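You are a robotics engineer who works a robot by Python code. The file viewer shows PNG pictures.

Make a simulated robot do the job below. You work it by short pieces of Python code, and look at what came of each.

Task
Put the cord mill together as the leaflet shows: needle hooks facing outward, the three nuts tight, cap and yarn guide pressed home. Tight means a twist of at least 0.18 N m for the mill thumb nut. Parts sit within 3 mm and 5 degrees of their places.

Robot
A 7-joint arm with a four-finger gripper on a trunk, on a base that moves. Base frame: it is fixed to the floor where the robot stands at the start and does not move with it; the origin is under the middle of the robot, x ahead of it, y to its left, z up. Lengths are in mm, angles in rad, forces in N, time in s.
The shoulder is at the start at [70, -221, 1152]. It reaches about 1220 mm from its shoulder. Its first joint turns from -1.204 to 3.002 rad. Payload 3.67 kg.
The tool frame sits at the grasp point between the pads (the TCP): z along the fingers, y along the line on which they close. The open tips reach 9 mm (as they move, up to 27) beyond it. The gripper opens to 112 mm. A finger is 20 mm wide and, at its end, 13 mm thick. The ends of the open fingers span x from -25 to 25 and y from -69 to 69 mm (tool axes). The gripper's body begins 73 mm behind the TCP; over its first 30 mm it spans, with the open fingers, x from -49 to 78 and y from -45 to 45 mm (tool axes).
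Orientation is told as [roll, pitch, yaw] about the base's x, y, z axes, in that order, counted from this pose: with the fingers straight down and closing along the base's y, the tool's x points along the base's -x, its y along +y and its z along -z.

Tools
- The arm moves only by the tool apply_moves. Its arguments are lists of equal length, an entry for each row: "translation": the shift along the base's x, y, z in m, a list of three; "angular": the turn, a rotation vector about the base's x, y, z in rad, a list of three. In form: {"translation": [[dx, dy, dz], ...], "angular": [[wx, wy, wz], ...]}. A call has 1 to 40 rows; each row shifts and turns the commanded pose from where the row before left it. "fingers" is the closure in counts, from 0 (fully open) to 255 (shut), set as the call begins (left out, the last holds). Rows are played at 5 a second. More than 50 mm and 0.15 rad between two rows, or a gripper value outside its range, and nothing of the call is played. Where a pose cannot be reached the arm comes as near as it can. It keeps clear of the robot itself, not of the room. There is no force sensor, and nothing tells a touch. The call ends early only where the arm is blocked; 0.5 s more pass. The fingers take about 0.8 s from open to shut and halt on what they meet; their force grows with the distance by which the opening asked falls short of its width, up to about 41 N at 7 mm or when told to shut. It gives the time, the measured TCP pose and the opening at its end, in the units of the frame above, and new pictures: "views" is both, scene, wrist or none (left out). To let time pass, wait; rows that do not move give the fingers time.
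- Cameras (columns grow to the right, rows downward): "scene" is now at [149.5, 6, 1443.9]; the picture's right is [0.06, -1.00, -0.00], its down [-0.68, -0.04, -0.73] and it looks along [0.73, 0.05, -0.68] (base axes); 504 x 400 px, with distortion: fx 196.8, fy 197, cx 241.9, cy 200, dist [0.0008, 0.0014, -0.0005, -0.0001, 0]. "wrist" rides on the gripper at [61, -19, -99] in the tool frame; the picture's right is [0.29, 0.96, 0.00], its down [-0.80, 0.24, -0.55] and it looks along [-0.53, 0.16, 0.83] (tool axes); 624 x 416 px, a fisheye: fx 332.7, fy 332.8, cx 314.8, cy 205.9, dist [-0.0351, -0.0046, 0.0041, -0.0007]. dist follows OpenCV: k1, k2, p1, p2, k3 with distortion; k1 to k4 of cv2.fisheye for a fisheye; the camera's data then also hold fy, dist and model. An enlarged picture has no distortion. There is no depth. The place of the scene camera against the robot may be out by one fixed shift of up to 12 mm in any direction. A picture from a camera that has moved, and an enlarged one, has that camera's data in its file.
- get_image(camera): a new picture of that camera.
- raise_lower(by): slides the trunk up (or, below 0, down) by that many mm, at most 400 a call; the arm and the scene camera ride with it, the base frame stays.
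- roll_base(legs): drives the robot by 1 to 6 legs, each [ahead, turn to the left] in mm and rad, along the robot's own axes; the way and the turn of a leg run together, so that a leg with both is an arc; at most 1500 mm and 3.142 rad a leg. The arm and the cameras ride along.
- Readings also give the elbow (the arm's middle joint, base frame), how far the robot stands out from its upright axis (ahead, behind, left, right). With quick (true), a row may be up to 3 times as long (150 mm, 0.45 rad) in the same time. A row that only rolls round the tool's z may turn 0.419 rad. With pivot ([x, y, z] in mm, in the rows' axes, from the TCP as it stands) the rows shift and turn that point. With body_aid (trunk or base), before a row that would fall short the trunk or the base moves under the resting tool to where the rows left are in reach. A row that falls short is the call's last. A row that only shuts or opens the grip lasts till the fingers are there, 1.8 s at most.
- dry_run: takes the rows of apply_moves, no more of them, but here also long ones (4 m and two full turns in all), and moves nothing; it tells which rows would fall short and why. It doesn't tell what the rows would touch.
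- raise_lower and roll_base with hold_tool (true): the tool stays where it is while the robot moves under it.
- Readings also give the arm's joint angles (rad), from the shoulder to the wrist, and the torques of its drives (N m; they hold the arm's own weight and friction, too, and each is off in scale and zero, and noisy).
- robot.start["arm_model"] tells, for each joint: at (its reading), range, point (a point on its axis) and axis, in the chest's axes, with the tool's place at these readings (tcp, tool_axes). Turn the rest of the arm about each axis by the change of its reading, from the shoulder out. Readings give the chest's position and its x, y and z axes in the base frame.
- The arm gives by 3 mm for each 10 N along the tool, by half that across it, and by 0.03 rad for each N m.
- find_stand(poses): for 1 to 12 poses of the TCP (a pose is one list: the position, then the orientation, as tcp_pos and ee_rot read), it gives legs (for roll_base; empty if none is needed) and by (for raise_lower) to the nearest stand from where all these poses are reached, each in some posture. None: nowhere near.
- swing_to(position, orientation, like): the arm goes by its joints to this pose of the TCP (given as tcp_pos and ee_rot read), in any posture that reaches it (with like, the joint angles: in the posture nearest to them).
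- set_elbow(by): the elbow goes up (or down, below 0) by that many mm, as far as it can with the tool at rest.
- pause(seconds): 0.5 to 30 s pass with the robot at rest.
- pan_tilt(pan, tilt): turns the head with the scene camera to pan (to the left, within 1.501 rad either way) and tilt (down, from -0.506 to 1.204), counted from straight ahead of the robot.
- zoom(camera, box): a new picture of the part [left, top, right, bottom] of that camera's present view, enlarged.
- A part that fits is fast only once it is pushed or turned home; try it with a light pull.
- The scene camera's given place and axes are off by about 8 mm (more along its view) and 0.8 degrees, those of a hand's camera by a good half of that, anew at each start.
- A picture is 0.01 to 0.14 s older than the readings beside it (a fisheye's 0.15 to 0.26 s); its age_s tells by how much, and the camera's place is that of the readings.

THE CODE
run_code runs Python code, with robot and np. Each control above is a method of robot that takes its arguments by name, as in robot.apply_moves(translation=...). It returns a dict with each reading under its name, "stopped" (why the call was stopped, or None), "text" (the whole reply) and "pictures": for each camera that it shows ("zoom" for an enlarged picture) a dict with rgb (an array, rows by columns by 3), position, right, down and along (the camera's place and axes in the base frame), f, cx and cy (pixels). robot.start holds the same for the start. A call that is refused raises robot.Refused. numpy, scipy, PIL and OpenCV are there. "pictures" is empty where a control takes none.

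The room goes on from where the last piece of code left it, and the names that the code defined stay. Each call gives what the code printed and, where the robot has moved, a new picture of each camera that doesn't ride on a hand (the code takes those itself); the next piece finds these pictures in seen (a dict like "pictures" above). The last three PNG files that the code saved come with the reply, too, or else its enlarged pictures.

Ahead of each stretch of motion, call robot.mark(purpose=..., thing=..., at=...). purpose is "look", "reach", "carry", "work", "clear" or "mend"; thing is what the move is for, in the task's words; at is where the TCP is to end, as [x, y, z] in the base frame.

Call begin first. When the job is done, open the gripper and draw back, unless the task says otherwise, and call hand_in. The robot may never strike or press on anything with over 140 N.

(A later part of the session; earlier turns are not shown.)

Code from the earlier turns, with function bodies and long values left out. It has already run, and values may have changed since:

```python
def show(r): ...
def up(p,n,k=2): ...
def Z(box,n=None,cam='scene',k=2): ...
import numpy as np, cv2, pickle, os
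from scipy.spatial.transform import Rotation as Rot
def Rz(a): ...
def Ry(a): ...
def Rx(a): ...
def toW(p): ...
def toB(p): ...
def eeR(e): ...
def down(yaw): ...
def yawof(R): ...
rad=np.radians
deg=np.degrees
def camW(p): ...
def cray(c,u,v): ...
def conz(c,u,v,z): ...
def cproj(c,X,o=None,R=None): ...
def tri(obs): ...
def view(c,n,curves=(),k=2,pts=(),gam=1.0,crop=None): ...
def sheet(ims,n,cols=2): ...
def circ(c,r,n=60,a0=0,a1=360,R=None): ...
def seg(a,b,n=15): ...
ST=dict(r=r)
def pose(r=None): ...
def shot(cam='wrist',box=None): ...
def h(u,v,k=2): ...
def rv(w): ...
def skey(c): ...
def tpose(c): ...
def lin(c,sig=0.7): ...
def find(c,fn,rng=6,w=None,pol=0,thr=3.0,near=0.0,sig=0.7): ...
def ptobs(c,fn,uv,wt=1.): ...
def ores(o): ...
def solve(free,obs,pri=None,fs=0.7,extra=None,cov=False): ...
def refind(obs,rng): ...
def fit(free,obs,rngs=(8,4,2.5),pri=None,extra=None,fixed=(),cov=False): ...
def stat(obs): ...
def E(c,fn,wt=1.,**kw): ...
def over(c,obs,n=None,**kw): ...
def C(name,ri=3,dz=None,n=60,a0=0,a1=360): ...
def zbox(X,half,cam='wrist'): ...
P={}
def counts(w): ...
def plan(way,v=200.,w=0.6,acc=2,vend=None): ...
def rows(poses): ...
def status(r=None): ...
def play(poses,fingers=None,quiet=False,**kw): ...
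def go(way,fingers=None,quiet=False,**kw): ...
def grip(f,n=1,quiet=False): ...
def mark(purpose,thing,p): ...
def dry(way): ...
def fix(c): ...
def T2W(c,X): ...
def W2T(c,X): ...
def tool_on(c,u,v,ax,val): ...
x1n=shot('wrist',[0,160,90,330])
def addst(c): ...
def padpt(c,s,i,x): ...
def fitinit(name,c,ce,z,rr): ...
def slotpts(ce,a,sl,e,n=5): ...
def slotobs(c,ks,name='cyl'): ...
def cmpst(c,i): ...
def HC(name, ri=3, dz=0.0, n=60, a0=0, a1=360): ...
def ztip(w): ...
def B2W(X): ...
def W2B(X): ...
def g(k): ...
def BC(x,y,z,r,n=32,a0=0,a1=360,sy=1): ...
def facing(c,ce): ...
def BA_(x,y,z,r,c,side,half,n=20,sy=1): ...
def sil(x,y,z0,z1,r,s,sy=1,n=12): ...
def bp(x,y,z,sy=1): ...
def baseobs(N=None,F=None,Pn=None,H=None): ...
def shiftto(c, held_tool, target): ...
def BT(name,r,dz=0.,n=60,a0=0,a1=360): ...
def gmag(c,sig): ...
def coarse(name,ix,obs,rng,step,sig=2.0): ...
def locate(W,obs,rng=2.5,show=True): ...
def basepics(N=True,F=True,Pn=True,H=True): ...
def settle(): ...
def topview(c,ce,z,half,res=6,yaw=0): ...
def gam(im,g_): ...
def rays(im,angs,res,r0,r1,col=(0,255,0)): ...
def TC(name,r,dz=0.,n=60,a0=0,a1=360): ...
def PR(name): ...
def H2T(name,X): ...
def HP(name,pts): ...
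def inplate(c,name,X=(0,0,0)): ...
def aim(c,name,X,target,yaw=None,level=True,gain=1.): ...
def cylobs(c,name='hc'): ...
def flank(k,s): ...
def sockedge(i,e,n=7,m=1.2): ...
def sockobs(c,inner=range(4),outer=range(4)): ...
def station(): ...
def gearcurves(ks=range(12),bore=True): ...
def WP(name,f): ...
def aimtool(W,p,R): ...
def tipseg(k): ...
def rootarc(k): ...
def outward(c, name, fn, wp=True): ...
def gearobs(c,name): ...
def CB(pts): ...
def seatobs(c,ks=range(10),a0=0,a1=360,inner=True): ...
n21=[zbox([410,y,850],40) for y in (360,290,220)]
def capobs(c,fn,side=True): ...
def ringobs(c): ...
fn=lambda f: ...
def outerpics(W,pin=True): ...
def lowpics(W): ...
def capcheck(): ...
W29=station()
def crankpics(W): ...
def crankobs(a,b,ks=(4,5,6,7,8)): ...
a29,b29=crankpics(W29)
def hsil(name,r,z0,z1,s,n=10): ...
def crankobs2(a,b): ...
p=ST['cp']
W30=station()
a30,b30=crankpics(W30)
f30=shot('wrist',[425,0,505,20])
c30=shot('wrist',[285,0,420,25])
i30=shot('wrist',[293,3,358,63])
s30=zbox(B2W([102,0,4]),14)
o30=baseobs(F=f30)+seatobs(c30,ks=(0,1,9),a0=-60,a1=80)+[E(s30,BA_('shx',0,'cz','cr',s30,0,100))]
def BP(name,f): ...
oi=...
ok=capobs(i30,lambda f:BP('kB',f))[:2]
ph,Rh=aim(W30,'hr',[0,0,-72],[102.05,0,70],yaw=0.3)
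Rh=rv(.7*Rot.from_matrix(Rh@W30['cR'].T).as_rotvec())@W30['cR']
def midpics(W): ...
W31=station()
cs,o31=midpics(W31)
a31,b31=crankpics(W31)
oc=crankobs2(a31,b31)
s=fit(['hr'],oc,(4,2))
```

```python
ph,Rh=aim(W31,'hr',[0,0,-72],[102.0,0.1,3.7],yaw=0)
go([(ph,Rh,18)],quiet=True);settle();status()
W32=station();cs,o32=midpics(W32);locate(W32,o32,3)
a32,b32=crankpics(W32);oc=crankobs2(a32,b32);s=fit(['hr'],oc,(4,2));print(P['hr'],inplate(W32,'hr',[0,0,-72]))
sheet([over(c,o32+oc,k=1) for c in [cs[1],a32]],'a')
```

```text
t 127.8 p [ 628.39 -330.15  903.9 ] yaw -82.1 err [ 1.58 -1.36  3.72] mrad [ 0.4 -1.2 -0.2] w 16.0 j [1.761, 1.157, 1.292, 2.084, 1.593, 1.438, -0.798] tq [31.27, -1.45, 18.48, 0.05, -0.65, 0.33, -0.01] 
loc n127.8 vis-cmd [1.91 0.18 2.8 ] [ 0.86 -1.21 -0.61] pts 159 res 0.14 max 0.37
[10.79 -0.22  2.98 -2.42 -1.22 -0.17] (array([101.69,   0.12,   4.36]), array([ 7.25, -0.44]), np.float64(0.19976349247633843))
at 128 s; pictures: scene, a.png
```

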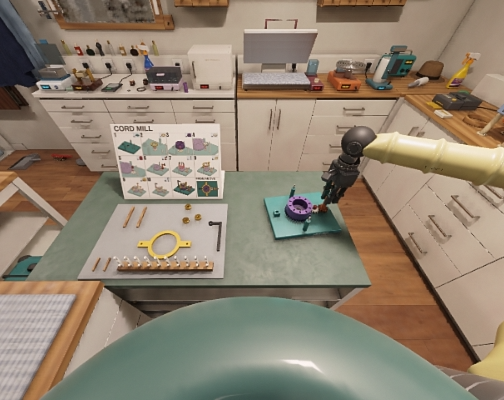

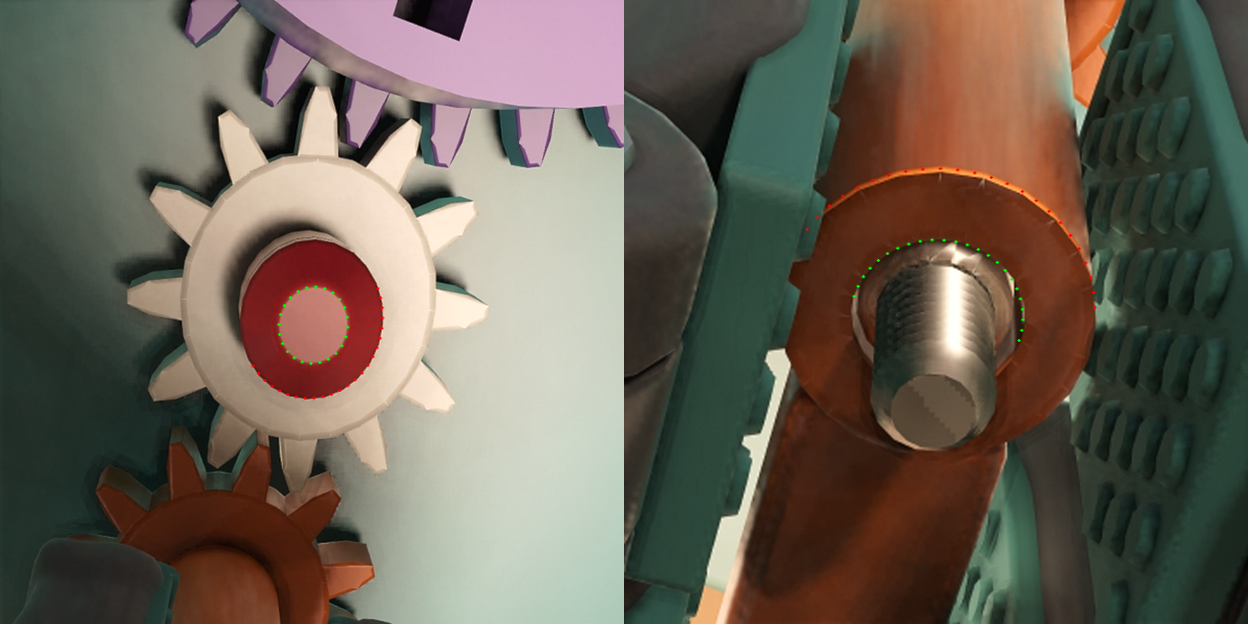

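```python
sN=zbox([405,110,860],45,'scene');sN2=zbox([405,370,860],45,'scene')
sheet([view(sN,None,k=1.5,gam=1.3),view(sN2,None,k=1.5,gam=1.3)],'a')
view(x1n,'b',k=3,crop=(150,70,480,400),gam=1.3)
def sideview(c,y,x0=385,x1=430,z0=815,z1=895,res=10):
    fix(c);X,Zz=np.meshgrid(np.arange(x0,x1,1/res),np.arange(z1,z0,-1/res));s=cproj(c,np.stack([X.ravel(),0*X.ravel()+y,Zz.ravel()],1)).astype(np.float32)
    return cv2.remap(c['rgb'],s[:,0].reshape(X.shape),s[:,1].reshape(X.shape),cv2.INTER_CUBIC)
print(tri([(fix(x1n),430,110),(fix(n21[0]),423,190)]))
```

```text
(array([409.3 , 379.99, 825.21]), [0.43, 0.43])
at 128 s; pictures: a.png, b.png
```

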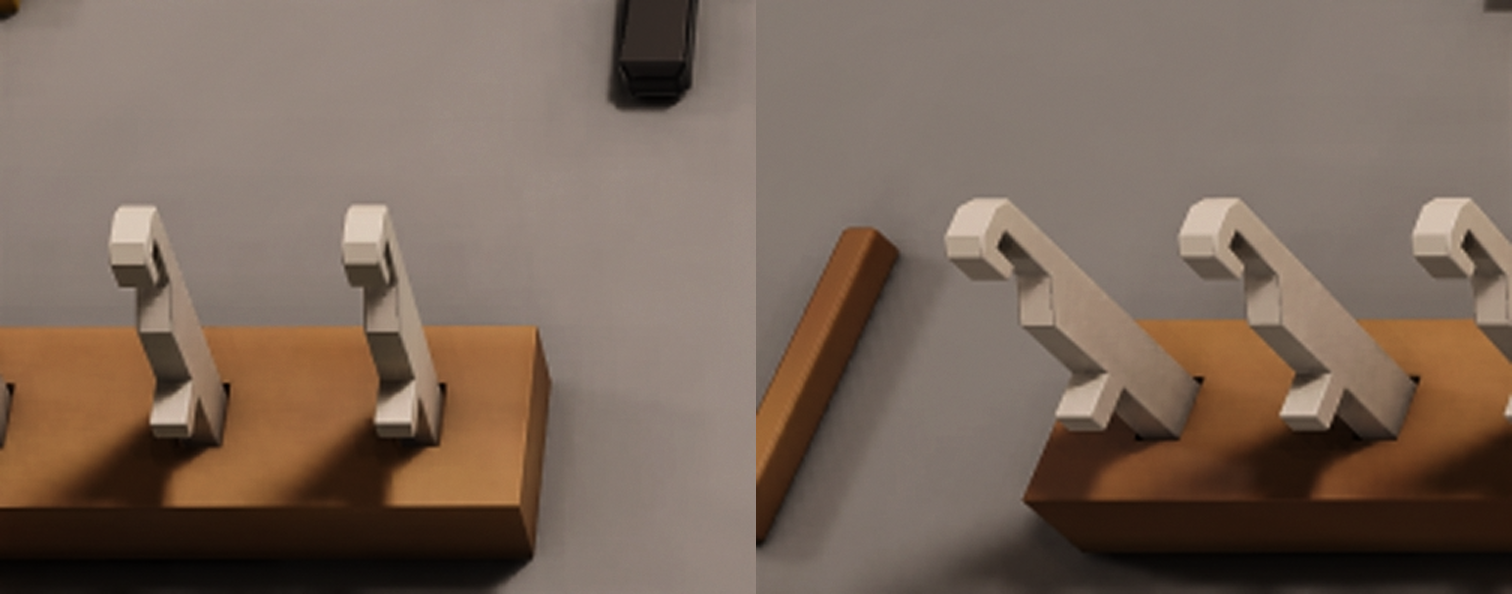

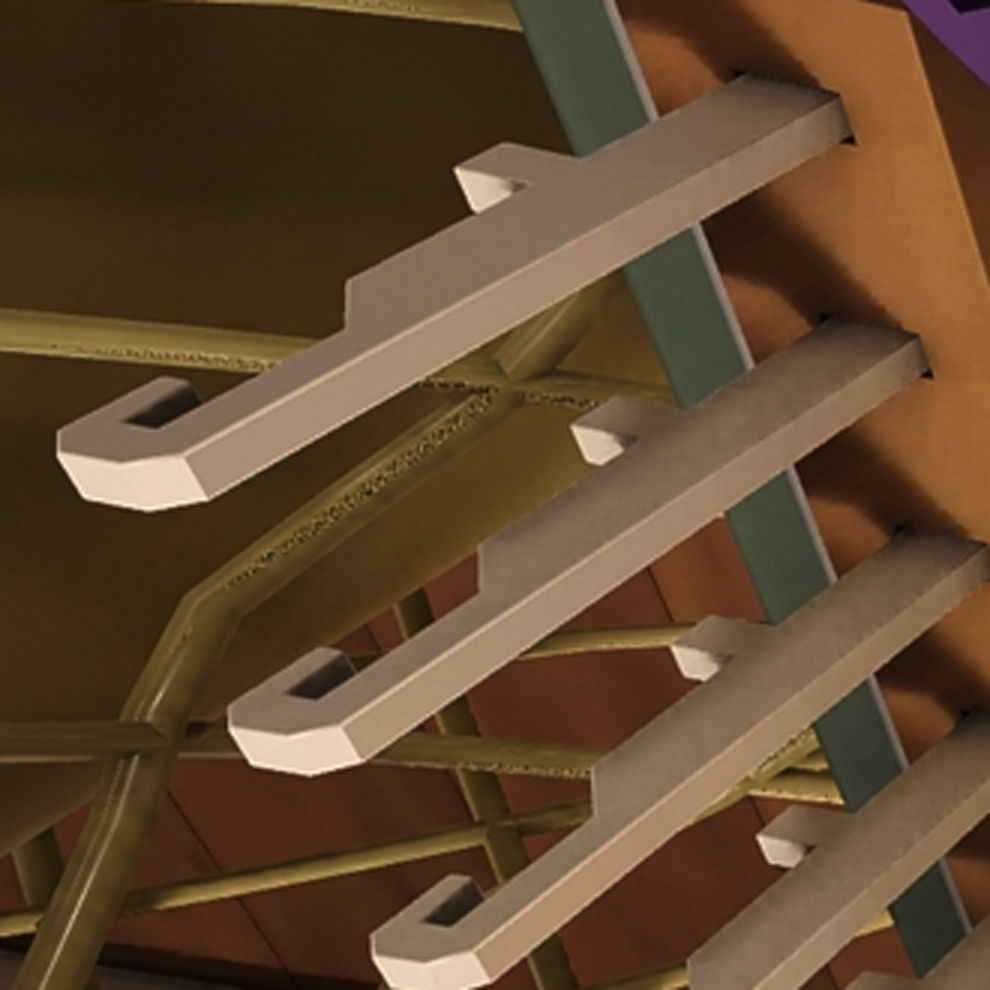

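```python
def cc(u,v): return (150+(u+.5)/3-.5,70+(v+.5)/3-.5)
def ony(c,u,v,y):
    o,d=cray(c,u,v);return o+d*(y-o[1])/d[1]
print('rack corner',tri([(x1n,*cc(907,12)),(n21[0],479,115)]),tri([(x1n,*cc(907,12)),(fix(sN2),(872-756)/1.5,227/1.5)]))
zr=825.3
b=conz(x1n,*cc(838,92),zr);print('base back',b,'front',conz(x1n,*cc(748,75),zr),'other side',conz(x1n,*cc(852,137),zr))
for n,q in dict(butt_lf=(503,143),butt_uf=(453,168),butt_ur=(528,187),butt_lr=(580,157),sh=(347,281),neck=(345,328),hk_lf=(163,378),hk_li=(193,381),hk_ti=(127,420),hk_ti2=(160,430),t1=(58,430),t2=(59,451),t3=(123,461),t4=(183,453)).items():
    print(n,ony(x1n,*cc(*q),b[1]))
print('next',conz(x1n,*cc(918,334),zr),conz(x1n,*cc(985,545),zr))
for c in (sN,sN2): fix(c)
print('first needle base',conz(sN,437/1.5,441/1.5,zr),conz(sN,218/1.5,441/1.5,zr),'last',conz(sN2,(1180-756)/1.5,437/1.5,zr),conz(sN2,(1396-756)/1.5,437/1.5,zr))
print('rack',conz(sN,538/1.5,327/1.5,zr),conz(sN,519/1.5,507/1.5,zr),conz(sN2,(1024-756)/1.5,500/1.5,zr))
view(zbox(B2W([20,0,45]),60,'scene'),'a',gam=.7)
```

```text
rack corner (array([419.31, 395.98, 826.3 ]), [0.14, 0.14]) (array([429.01, 414.35, 843.38]), [7.76, 7.76])
base back [409.44 383.48 825.3 ] front [401.67 383.13 825.3 ] other side [409.31 378.16 825.3 ]
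butt_lf [395.78 383.48 841.62]
butt_uf [395.8  383.48 845.94]
butt_ur [401.85 383.48 846.33]
butt_lr [401.53 383.48 841.33]
sh [401.86 383.48 861.09]
neck [406.29 383.48 866.01]
hk_lf [402.01 383.48 874.38]
hk_li [403.72 383.48 874.12]
hk_ti [404.11 383.48 878.89]
hk_ti2 [406.55 383.48 879.23]
t1 [401.78 383.48 880.96]
t2 [403.68 383.48 882.79]
t3 [407.52 383.48 882.62]
t4 [409.66 383.48 880.91]
next [409.17 353.25 825.3 ] [408.6  322.73 825.3 ]
first needle base [399.14 106.   825.3 ] [399.48 136.34 825.3 ] last [401.12 377.09 825.3 ] [400.78 347.16 825.3 ]
rack [415.53  93.46 825.3 ] [389.69  93.81 825.3 ] [392.44 395.06 825.3 ]
at 128 s; pictures: a.png
```

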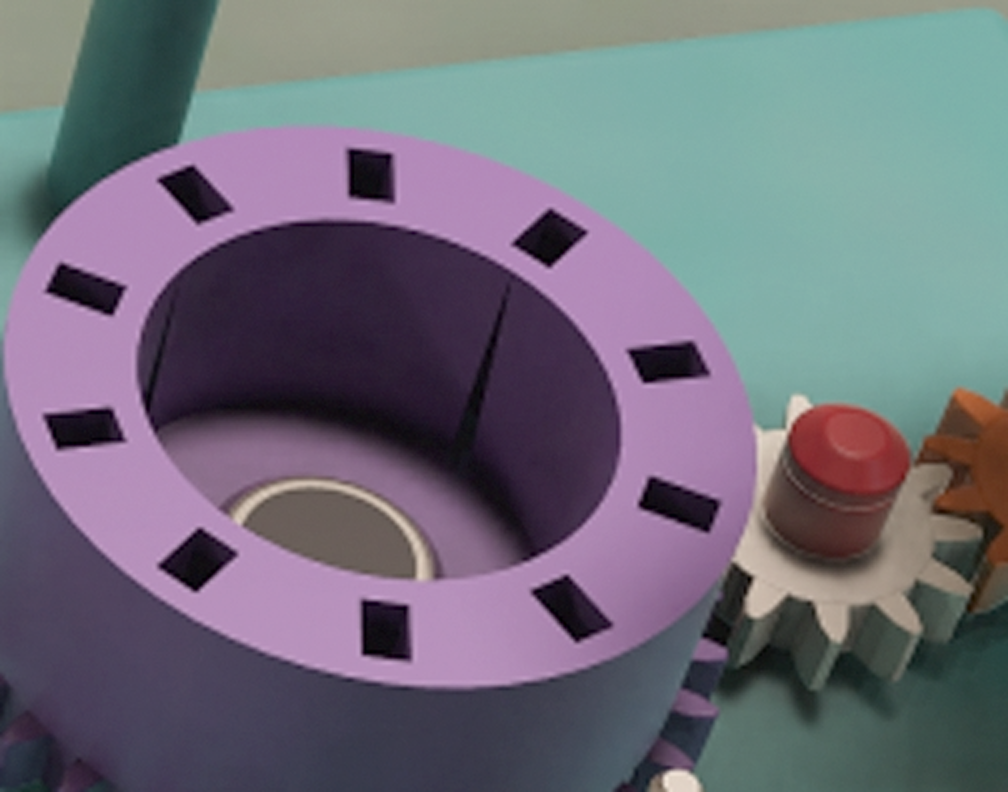

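```python
def ndl(i): return np.array([403.6+2.0*i/9,110.8+30*i,882.7])
YP=-180.4
def turn(p0,p1,y0,y1,n=8): return [(np.array(p0)+(np.array(p1)-p0)*t,down(rad(y0+(y1-y0)*t))) for t in np.linspace(0,1,n+1)[1:]]
hp=ndl(0)+[-20,0,130]
for k in (4,5):
    y=P['B'][3]+36*k-(360 if k>4 else 0);q=B2W([17*np.cos(rad(36*k)),17*np.sin(rad(36*k)),180])
    print(k,y);dry([(ST['cp']+[0,0,70],ST['cR'])]+turn(ST['cp']+[0,0,70],hp,-82.4,YP,3)+turn(hp,q,YP,y)+[(q-[0,0,82],down(rad(y)))])
p=ST['cp'];mark('clear','crank',p+[0,0,75])
grip(counts(28),quiet=True)
go([(p+[0,0,20],None,70),(p+[0,0,75],None,140)],quiet=True)
Rg=down(rad(YP));tg=ndl(0)-Rg@[20,0,0];tg[2]=882.7-20+ztip(5)
mark('reach','needle 1',tg)
go([([600,-280,1000],None,170),(tg+[12,-22,88],Rg,200),(tg+[0,0,68],None,110),(tg+[0,0,36],None,80)],fingers=counts(14),acc=3,w=.72,quiet=True);settle();status()
W33=station();n33=zbox(ndl(0)+[0,0,-22],24)
sheet([view(n33,None,k=1,gam=1.2),view(W33,None,k=1),view(zbox(B2W([70,0,40]),90,'scene'),None,k=1.24,gam=.8)],'a')
```

```text
4 61.54236536140486
would fall short: row 13 (row 13: joint 7 at its end (1 is at the shoulder); short by 76.0 mm and 0.017 rad; another posture of the arm reaches the last pose; with body_aid the robot looks for a place from which the rows are in reach)
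5 -262.45763463859515
every row is in reach
t 135.1 p [384.31 110.55 928.  ] yaw 179.5 err [ 0.71 -0.39  2.2 ] mrad [-3.   3.  -1.9] w 13.7 j [1.869, 0.237, 1.335, 2.344, 1.676, 1.257, 2.061] tq [35.46, 4.02, 16.5, -0.5, -0.3, 0.15, 0.04]
at 135 s; pictures: scene, a.png
```

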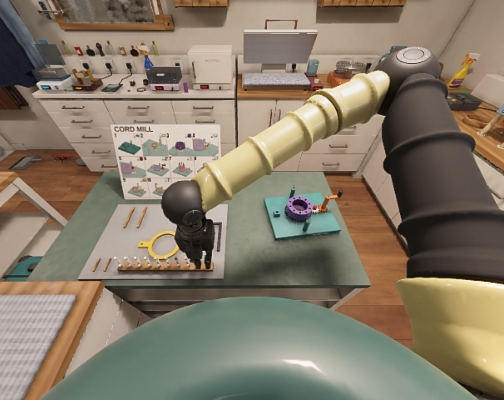

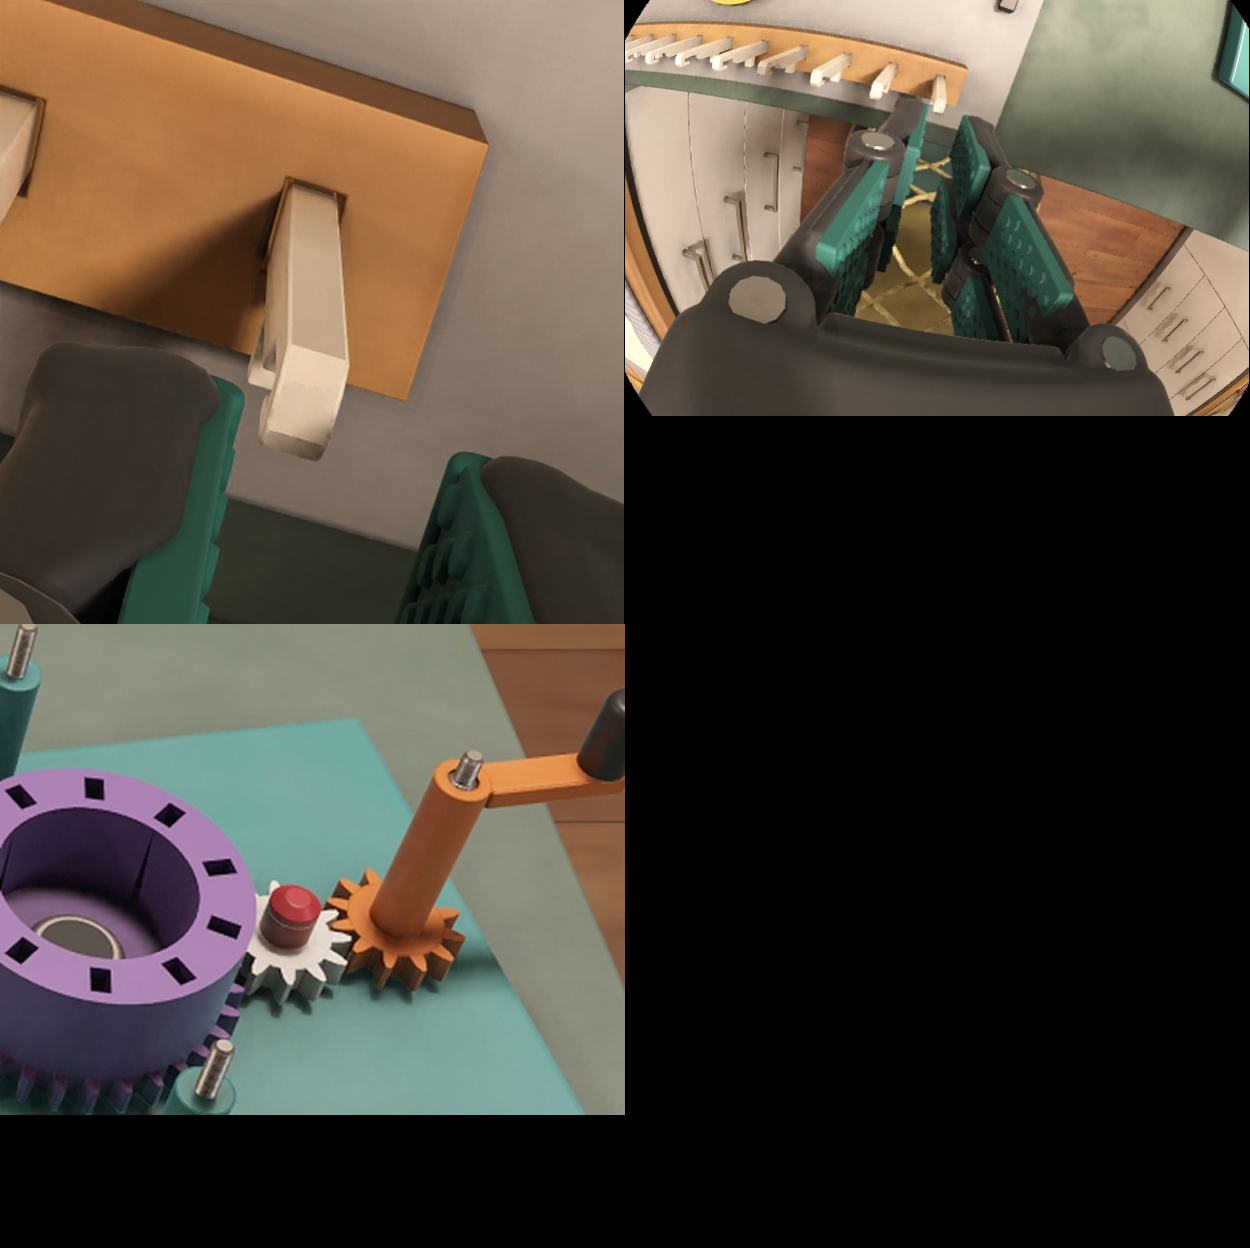

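```python
LIB8=r'''
# needle: origin at the middle of its top, x toward the hook, z up
def ncurves(z0=-3,z1=-54,top=True,n=14):
    h_=2.5
    L=[seg([-4,s*h_,z0],[-4,s*h_,z1],n) for s in (1,-1)]
    if top: L+=[seg([-4,-1.7,-1.8],[-4,1.7,-1.8],4),seg([4,-1.7,-1.8],[4,1.7,-1.8],4),seg([-1.5,-h_,0],[1.5,-h_,0],4),seg([-1.5,h_,0],[1.5,h_,0],4)]
    return L
def NW(name,pts):
    # P[name]=[x,y,z,tx,ty,yaw] in W
    return lambda c:(pts() if callable(pts) else pts)@(rv(np.r_[P[name][3:5],0]*1e-3)@Rz(rad(P[name][5]))).T+P[name][:3]
def RK(pts):
    # rack: origin at the first slot's middle on its top, x toward the hooks, slots along -y
    return lambda c:(pts() if callable(pts) else pts)@Rz(rad(P['rack'][3])).T+P['rack'][:3]
'''
open('lib8.py','w').write(LIB8);exec(LIB8)
fix(n33)
print('slot corners',conz(n33,286,177,826),conz(n33,348,194,826),'next',conz(n33,46,100,826),'rack',conz(n33,488,143,826),conz(n33,406,400,826),conz(n33,25,0,826),conz(n33,0,283,826))
print('top back',conz(n33,289,346,880.9),conz(n33,348,361,880.9),'front',conz(n33,263,444,880.9),conz(n33,321,460,880.9))
rk33=[zbox([405,y,830],26) for y in (165,225,300)]
sheet([view(c,None,k=1,gam=1.1) for c in rk33],'a',3)
```

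```text
slot corners [408.28 114.7  826.  ] [408.45 108.45 826.  ] next [408.62 138.54 826.  ] rack [416.62  96.8  826.  ] [390.83  96.89 826.  ] [416.47 142.17 826.  ] [390.81 139.51 826.  ]
top back [407.5  114.04 880.9 ] [407.65 109.49 880.9 ] front [399.84 113.95 880.9 ] [399.87 109.32 880.9 ]
at 135 s; pictures: a.png
```

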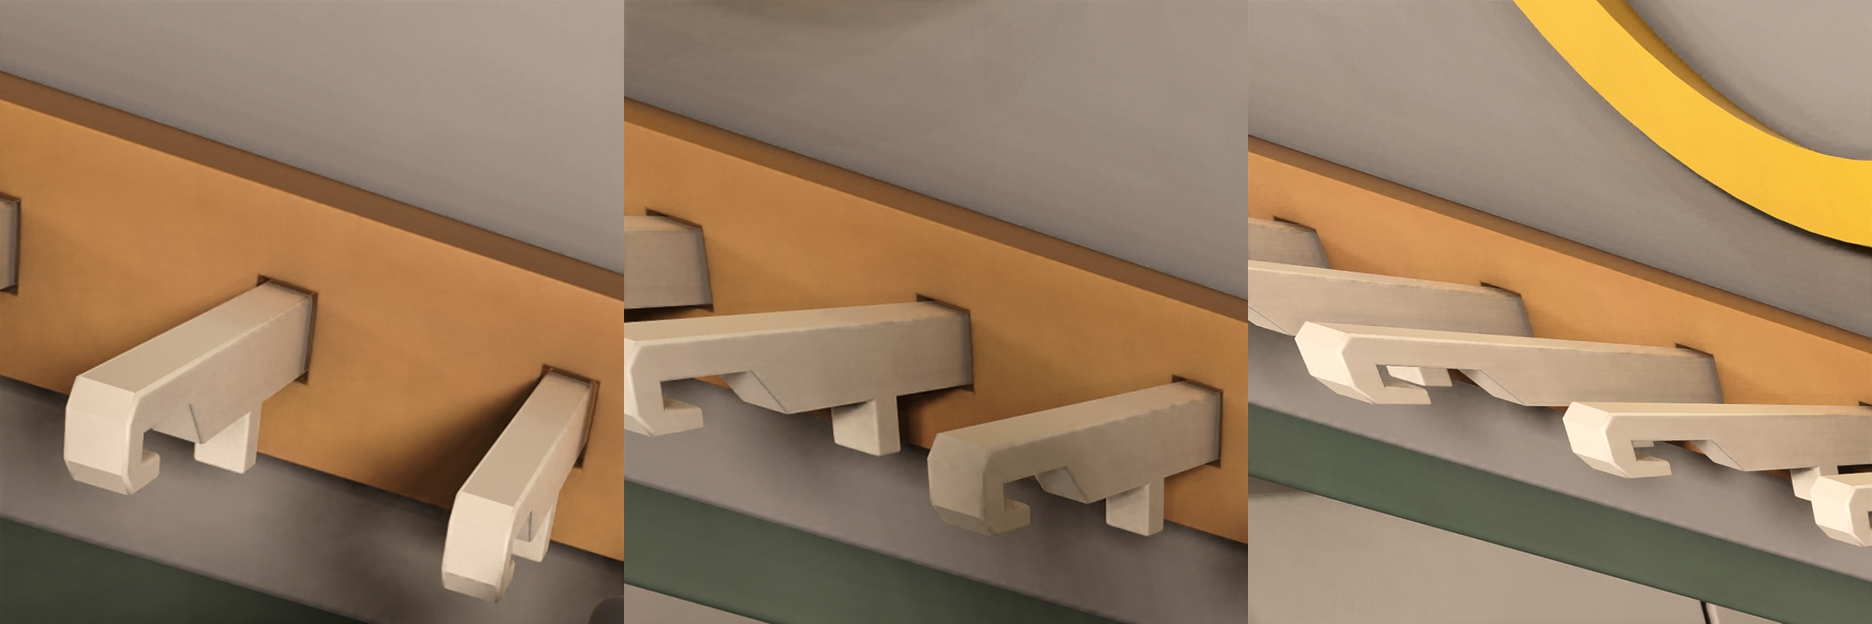

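```python
P['rack']=np.array([403.8,111.6,826.3,179.6]);P['rd']=np.array([4.6,3.1,12.9,14.8])
def rslot(i,e):
    def f():
        a,b=P['rd'][:2]
        if e%2:a,b=b,a
        return seg([a,-b+.6,0],[a,b-.6,0],5)@Rz(e*np.pi/2).T+[0,-30*i,0]
    return f
def rlong(s,y0,y1,n=14): return lambda:seg([s*P['rd'][2],y0,0],[s*P['rd'][2],y1,0],n)
rend=lambda:seg([-11,P['rd'][3],0],[11,P['rd'][3],0],10)
def rackobs(c,full=(),empty=(),y0=None,y1=None,end=False,front=True):
    o=[E(c,RK(rslot(i,e)),near=1,thr=3,w=(.6,.4,0),pol=1) for i in full for e in (1,2)]+[E(c,RK(rslot(i,e)),near=.5,thr=3) for i in empty for e in range(4)]
    if y0 is not None: o+=[E(c,RK(rlong(s,y0,y1)),near=.5) for s in ((-1,1) if front else (-1,))]
    if end:o.append(E(c,RK(rend),near=.5))
    return o
ork=rackobs(n33,(0,1),(),12,-25,True)+rackobs(rk33[0],(1,2,3),(),-25,-80)+rackobs(rk33[1],(3,4),(),-85,-130,front=False)+rackobs(rk33[2],(6,7),(),-160,-220,front=False)
for o in ork: o['kw']['pol']=0
coarse('rack',[0,1,2],ork,1.5,.15)
s=fit(['rack','rd'],ork,(3,2));print(s,P['rack'],P['rd'])
P['nw']=np.r_[P['rack'][:2],P['rack'][2]+56.6,0,0,P['rack'][3]]
on=[E(n33,NW('nw',p),near=1,thr=2) for p in ncurves()]
coarse('nw',[0,1],on,1.5,.1);print(fit([('nw',[0,1,2,3,4])],on,(3,2),pri={'nw':(P['nw'].copy(),np.array([2,2,1,20,20,3]))}),P['nw'])
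sheet([over(n33,ork+on,k=1.5),over(rk33[0],ork,k=1.5)],'a')
```

```text
[(2, 0.76), (1, 0.34), (5, 0.38), (1, 0.67), (9, 0.03), (9, 0.16), (10, 0.16), (5, 0.39), (2, 0.63), (5, 0.13), (1, 0.46), (5, 0.36), (1, 0.19), (12, 0.08), (7, 0.2), (5, 0.28), (2, 0.6), (5, 0.33), (2, 0.43), (14, 0.17), (4, 0.18), (2, 0.05), (3, 0.69), (2, 0.11), (14, 0.12)] [403.97 135.78 825.89 179.43] [ 4.66 27.24 12.92 39.03]
[(0, None), (8, 0.2), (2, 0.03), (0, None), (0, None), (0, None)] [402.22 135.05 882.51   1.98  -0.56 179.43]
at 135 s; pictures: a.png
```

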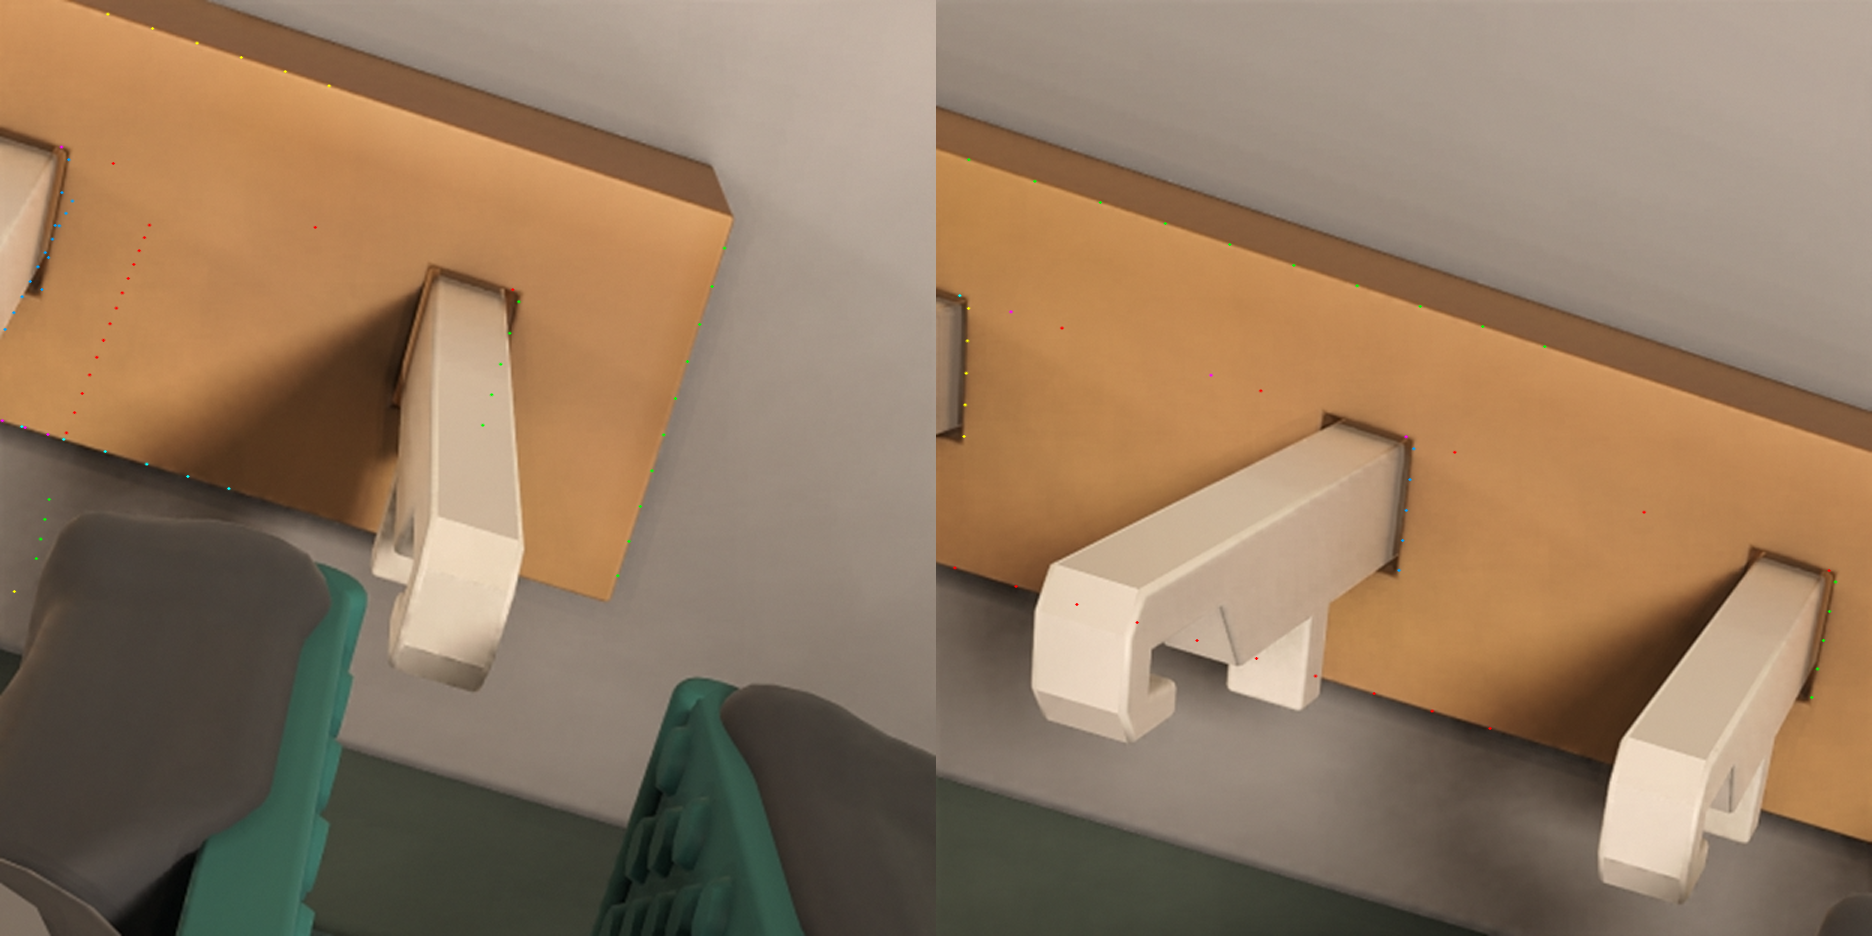

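```python
P['rack']=np.array([403.97,111.64,825.89,179.43]);P['rd']=np.array([4.66,3.1,12.92,14.89])
s=fit(['rack',('rd',[0,2,3])],ork,(3,2));print(P['rack'],P['rd'])
P['nw']=np.r_[P['rack'][:2],P['rack'][2]+56.8,0,0,P['rack'][3]]
on=[E(n33,NW('nw',p),near=1,thr=2) for p in ncurves()]
coarse('nw',[0,1],on,1.5,.1);print(fit([('nw',[0,1,2,3,4])],on,(3,2),pri={'nw':(P['nw'].copy(),np.array([2,2,1,20,20,3]))}),P['nw'])
def onx(c,u,v,X0,nrm):
    o,d=cray(c,u,v);return o+d*((X0-o)@nrm)/(d@nrm)
# outline of needle 4's near face, in the needle's own axes
Rr=Rz(rad(P['rack'][3]));c=fix(rk33[1]);X0=RK(np.array([0,-90+2.5,0]))(c)
for n,q in dict(b0=(1214-624,393),f0=(1214-624,459),buttl=(1163-624,533),buttu=(1149-624,536),butt_r=(1149-624,486),sh=(1088-624,503),nk=(1069-624,466),hi=(1004-624,478),hk=(1030-624,519),tf=(991-624,535),tb=(997-624,451)).items():
    print(n,(onx(c,*q,X0,Rr[:,1])-X0)@Rr)
over(n33,ork+on,'a',k=1.5)
```

```text
[403.73 111.65 825.88 179.43] [ 4.69  3.1  12.92 14.89]
[(14, 0.78), (14, 0.3), (4, 0.13), (4, 0.28), (4, 0.81), (4, 0.43)] [403.46 111.75 881.8   -7.56  24.83 179.43]
b0 [-4.18  0.    1.3 ]
f0 [ 3.65 -0.    0.58]
buttl [10.14  0.   16.26]
buttu [ 9.79  0.   20.33]
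butt_r [ 4.13  0.   20.48]
sh [ 3.66  0.   36.15]
nk [-0.62 -0.   40.36]
hi [-1.25 -0.   53.66]
hk [ 3.27  0.   48.9 ]
tf [ 3.5  -0.   56.55]
tb [-3.79  0.   54.74]
at 135 s; pictures: a.png
```

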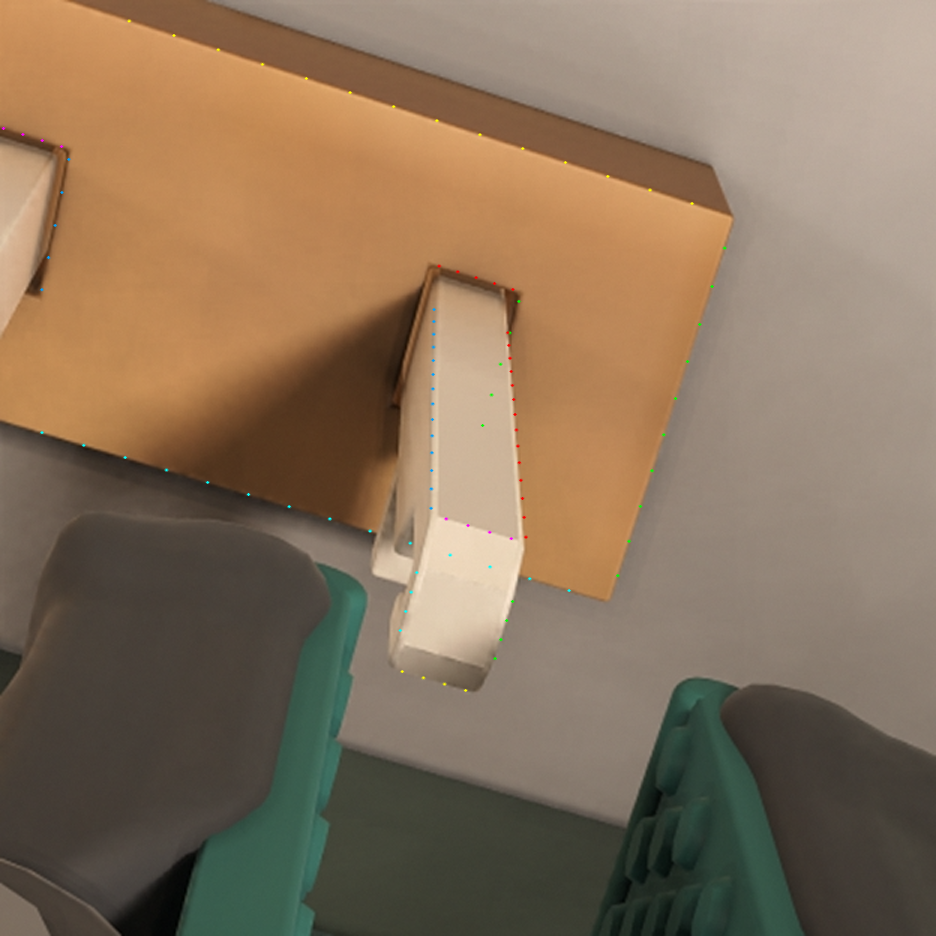

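```python
NT=56.8
def ntop(i): return RK(np.array([0,-30.*i,NT]))(None)
def pickpose(W,i):
    Rg=down(rad(P['rack'][3]));tg=ntop(i)-Rg@[20,0,ztip(5)-20]
    ph,Rh=aimtool(W,tg,Rg);return ph,rv(.6*Rot.from_matrix(Rh@W['cR'].T).as_rotvec())@W['cR'],tg
ph,Rh,tg=pickpose(W33,0);print(ph-ST['cp']);mark('reach','needle 1',tg)
go([(ph+[0,0,26],Rh,50),(ph,None,50)],quiet=True);grip(255,quiet=True);settle();status()
W34=station();n34=zbox(ntop(0)+[0,0,-25],22);q34=zbox(RK(np.array([0,-50,5.]))(None),32)
o34=rackobs(n34,(0,),(),12,-15,True,front=False)+rackobs(q34,(1,2,3),(),-25,-85,front=False)
locate(W34,o34,2);print('needle top in tool',W2T(W34,ntop(0)),'slot',W2T(W34,P['rack'][:3]))
sheet([over(n34,o34,k=1.5),over(q34,o34,k=1.5)],'a')
```

```text
[ -0.75   1.06 -38.73]
t 137.7 p [383.59 111.68 889.6 ] yaw 179.5 err [ 0.74 -0.32  2.53] mrad [-5.2  4.5 -0.9] w 5.1 j [1.822, 0.215, 1.279, 2.339, 1.592, 1.232, 2.089] tq [35.57, 2.79, 16.43, 0.99, -0.31, -0.05, -0.08] 
loc n137.7 vis-cmd [0.42 0.32 1.74] [-5.28  4.63 -0.5 ] pts 42 res 0.15 max 1.99
needle top in tool [20.49  0.48  6.06] slot [20.67  0.3  62.86]
at 138 s; pictures: scene, a.png
```

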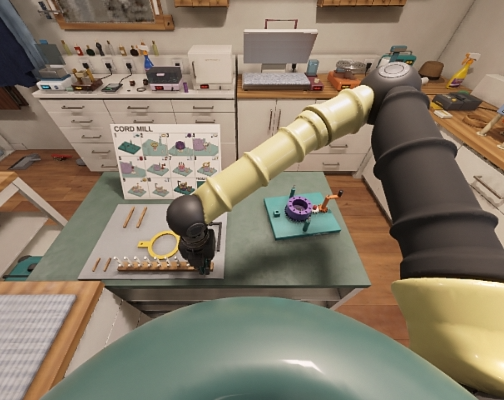

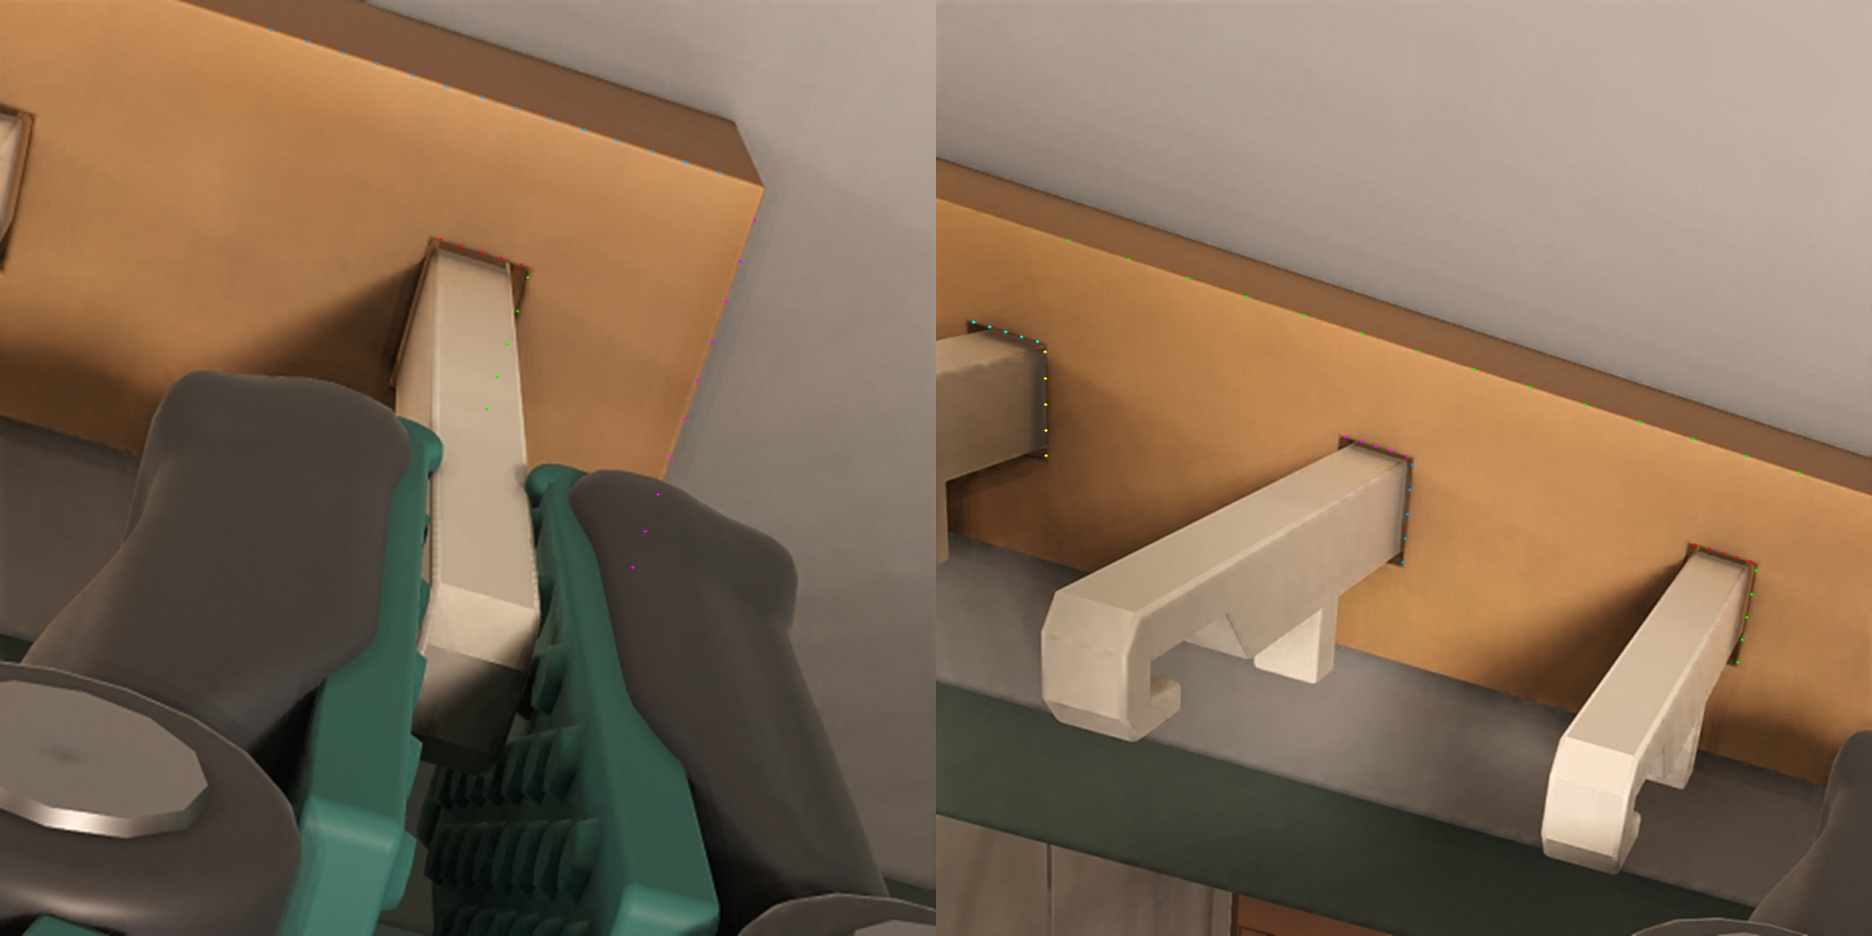

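```python
P['hn']=np.r_[W2T(W34,ntop(0)),0,0,0];P['hn'][1]=0;P['NL']=np.array([75.])
def slotB(k,z): return CB(np.array([37*np.cos(rad(36*k)),37*np.sin(rad(36*k)),z]))(None)
def slotyaw(k): return P['cB'][5]+36*k
def unwrap(y): return (y+286)%360-286
def carry_needle(W,k,flip=False,zs=12):
    p=ST['cp'].copy();y0=unwrap(deg(yawof(ST['cR'])))
    ph,Rh=aim(W,'hn',[0,0,-g('NL')],W2B(slotB(k,zs)),yaw=slotyaw(k))
    y1=unwrap(deg(yawof(Rh)));mid=down(rad((y0+y1)/2))
    ph=ph+(tpose(W)[0]-W['cp'])-np.array([1.2,.2,1.5])
    a=np.array([p[0]+15,p[1]-20,1015.]);b=np.array([ph[0]-12,ph[1]+18,1025.])
    mark('carry','needle',ph-[0,0,zs+30])
    go([(p+[0,0,24],None,60),(p+[0,0,70],None,150),(a,None,170),((a+b)/2,mid,190),(b,Rh,190),([ph[0],ph[1],1008],None,100)],acc=2,w=.73,quiet=True)
    go([(ph,None,70)],quiet=True);settle();status()
carry_needle(W34,7)
W35=station();n35=zbox(T2W(W35,P['hn'][:3]+[0,0,55]),16)
sheet([view(n35,None,k=1.5),view(W35,None,k=1.5)],'a')
```

```text
t 144.0 p [ 555.81 -207.03  966.2 ] yaw 169.7 err [ 0.1  -1.06  1.9 ] mrad [-4.8  3.5  2.4] w 5.1 j [1.909, 1.007, 1.276, 2.279, 1.7, 1.452, 1.414] tq [31.34, -6.01, 17.26, -0.95, -0.32, 0.11, -0.14]
at 144 s; pictures: scene, a.png
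```

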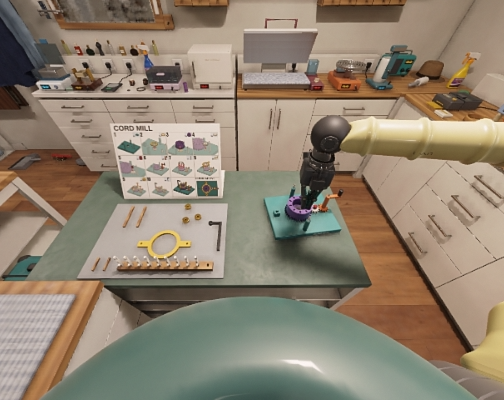

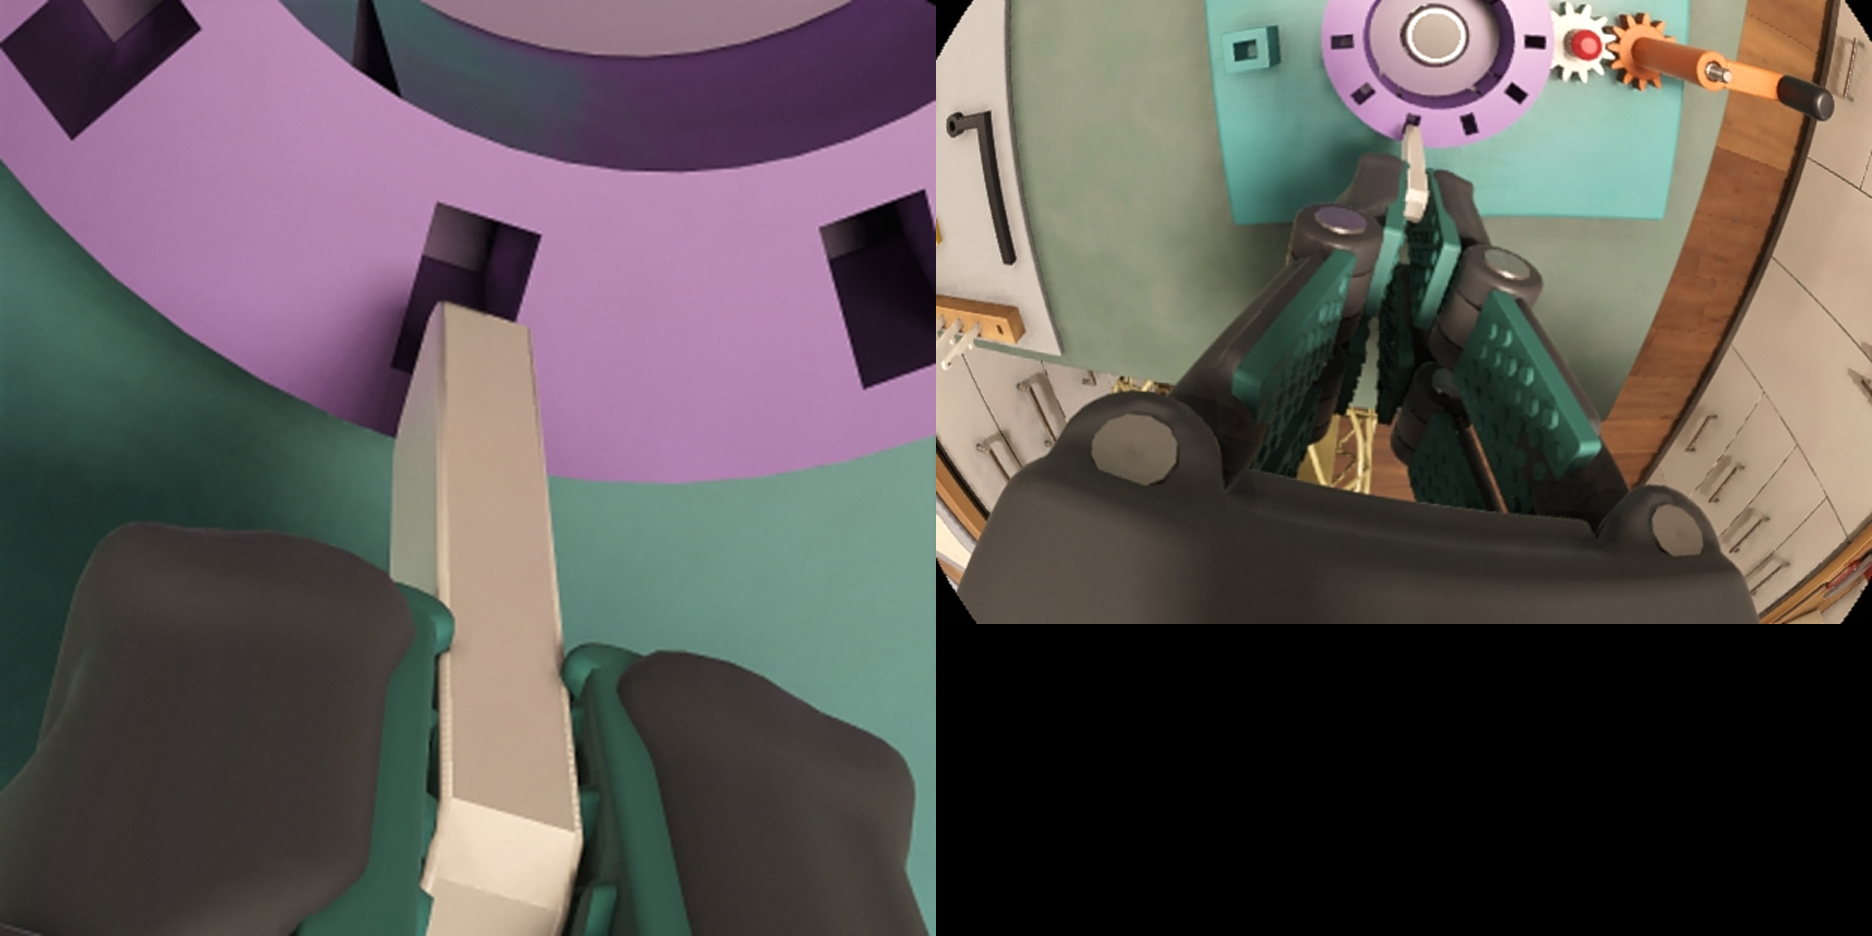

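```python
def cylpics(W,k,flip=False):
    c=shot('wrist',[240,0,430,60]) if not flip else zbox(CB(np.array([10*np.cos(rad(36*k)),10*np.sin(rad(36*k)),0]))(None),50)
    return c
c35=cylpics(W35,7)
o35=seatobs(c35,ks=(5,6,8,9,0),a0=252-100,a1=252+120)+[E(c35,BC(0,0,'hz','hri'))]+seatobs(n35,ks=(6,8),a0=252-25,a1=252+40)+[E(n35,CB(slotpts(np.zeros(3),252,P['slot'][1:],3)),thr=5)]
locate(W35,o35,3)
s35=zbox(T2W(W35,P['hn'][:3]+[0,0,55]),40,'scene')
for n,q in dict(b1=(440,303),b2=(529,328),side=(394,440),t1=(453,799),t2=(580,834)).items():
    print(n,tool_on(n35,*h(*q,1.5),0,P['hn'][0]+4+.1) if n!='side' else tool_on(n35,*h(*q,1.5),1,-2.5))
print(P['hn'])
sheet([view(s35,None,k=2,gam=.8),over(c35,o35,k=1.27)],'a')
```

```text
loc n144.0 vis-cmd [0.34 0.33 1.58] [-5.1   3.15  1.88] pts 291 res 0.11 max 0.55
b1 [24.59 -2.43 75.16]
b2 [24.59  2.11 75.7 ]
side [16.69 -2.5  79.24]
t1 [24.59 -2.21  7.31]
t2 [24.59  2.11  7.43]
[20.49  0.    6.06  0.    0.    0.  ]
at 144 s; pictures: none, as the robot has not moved
```

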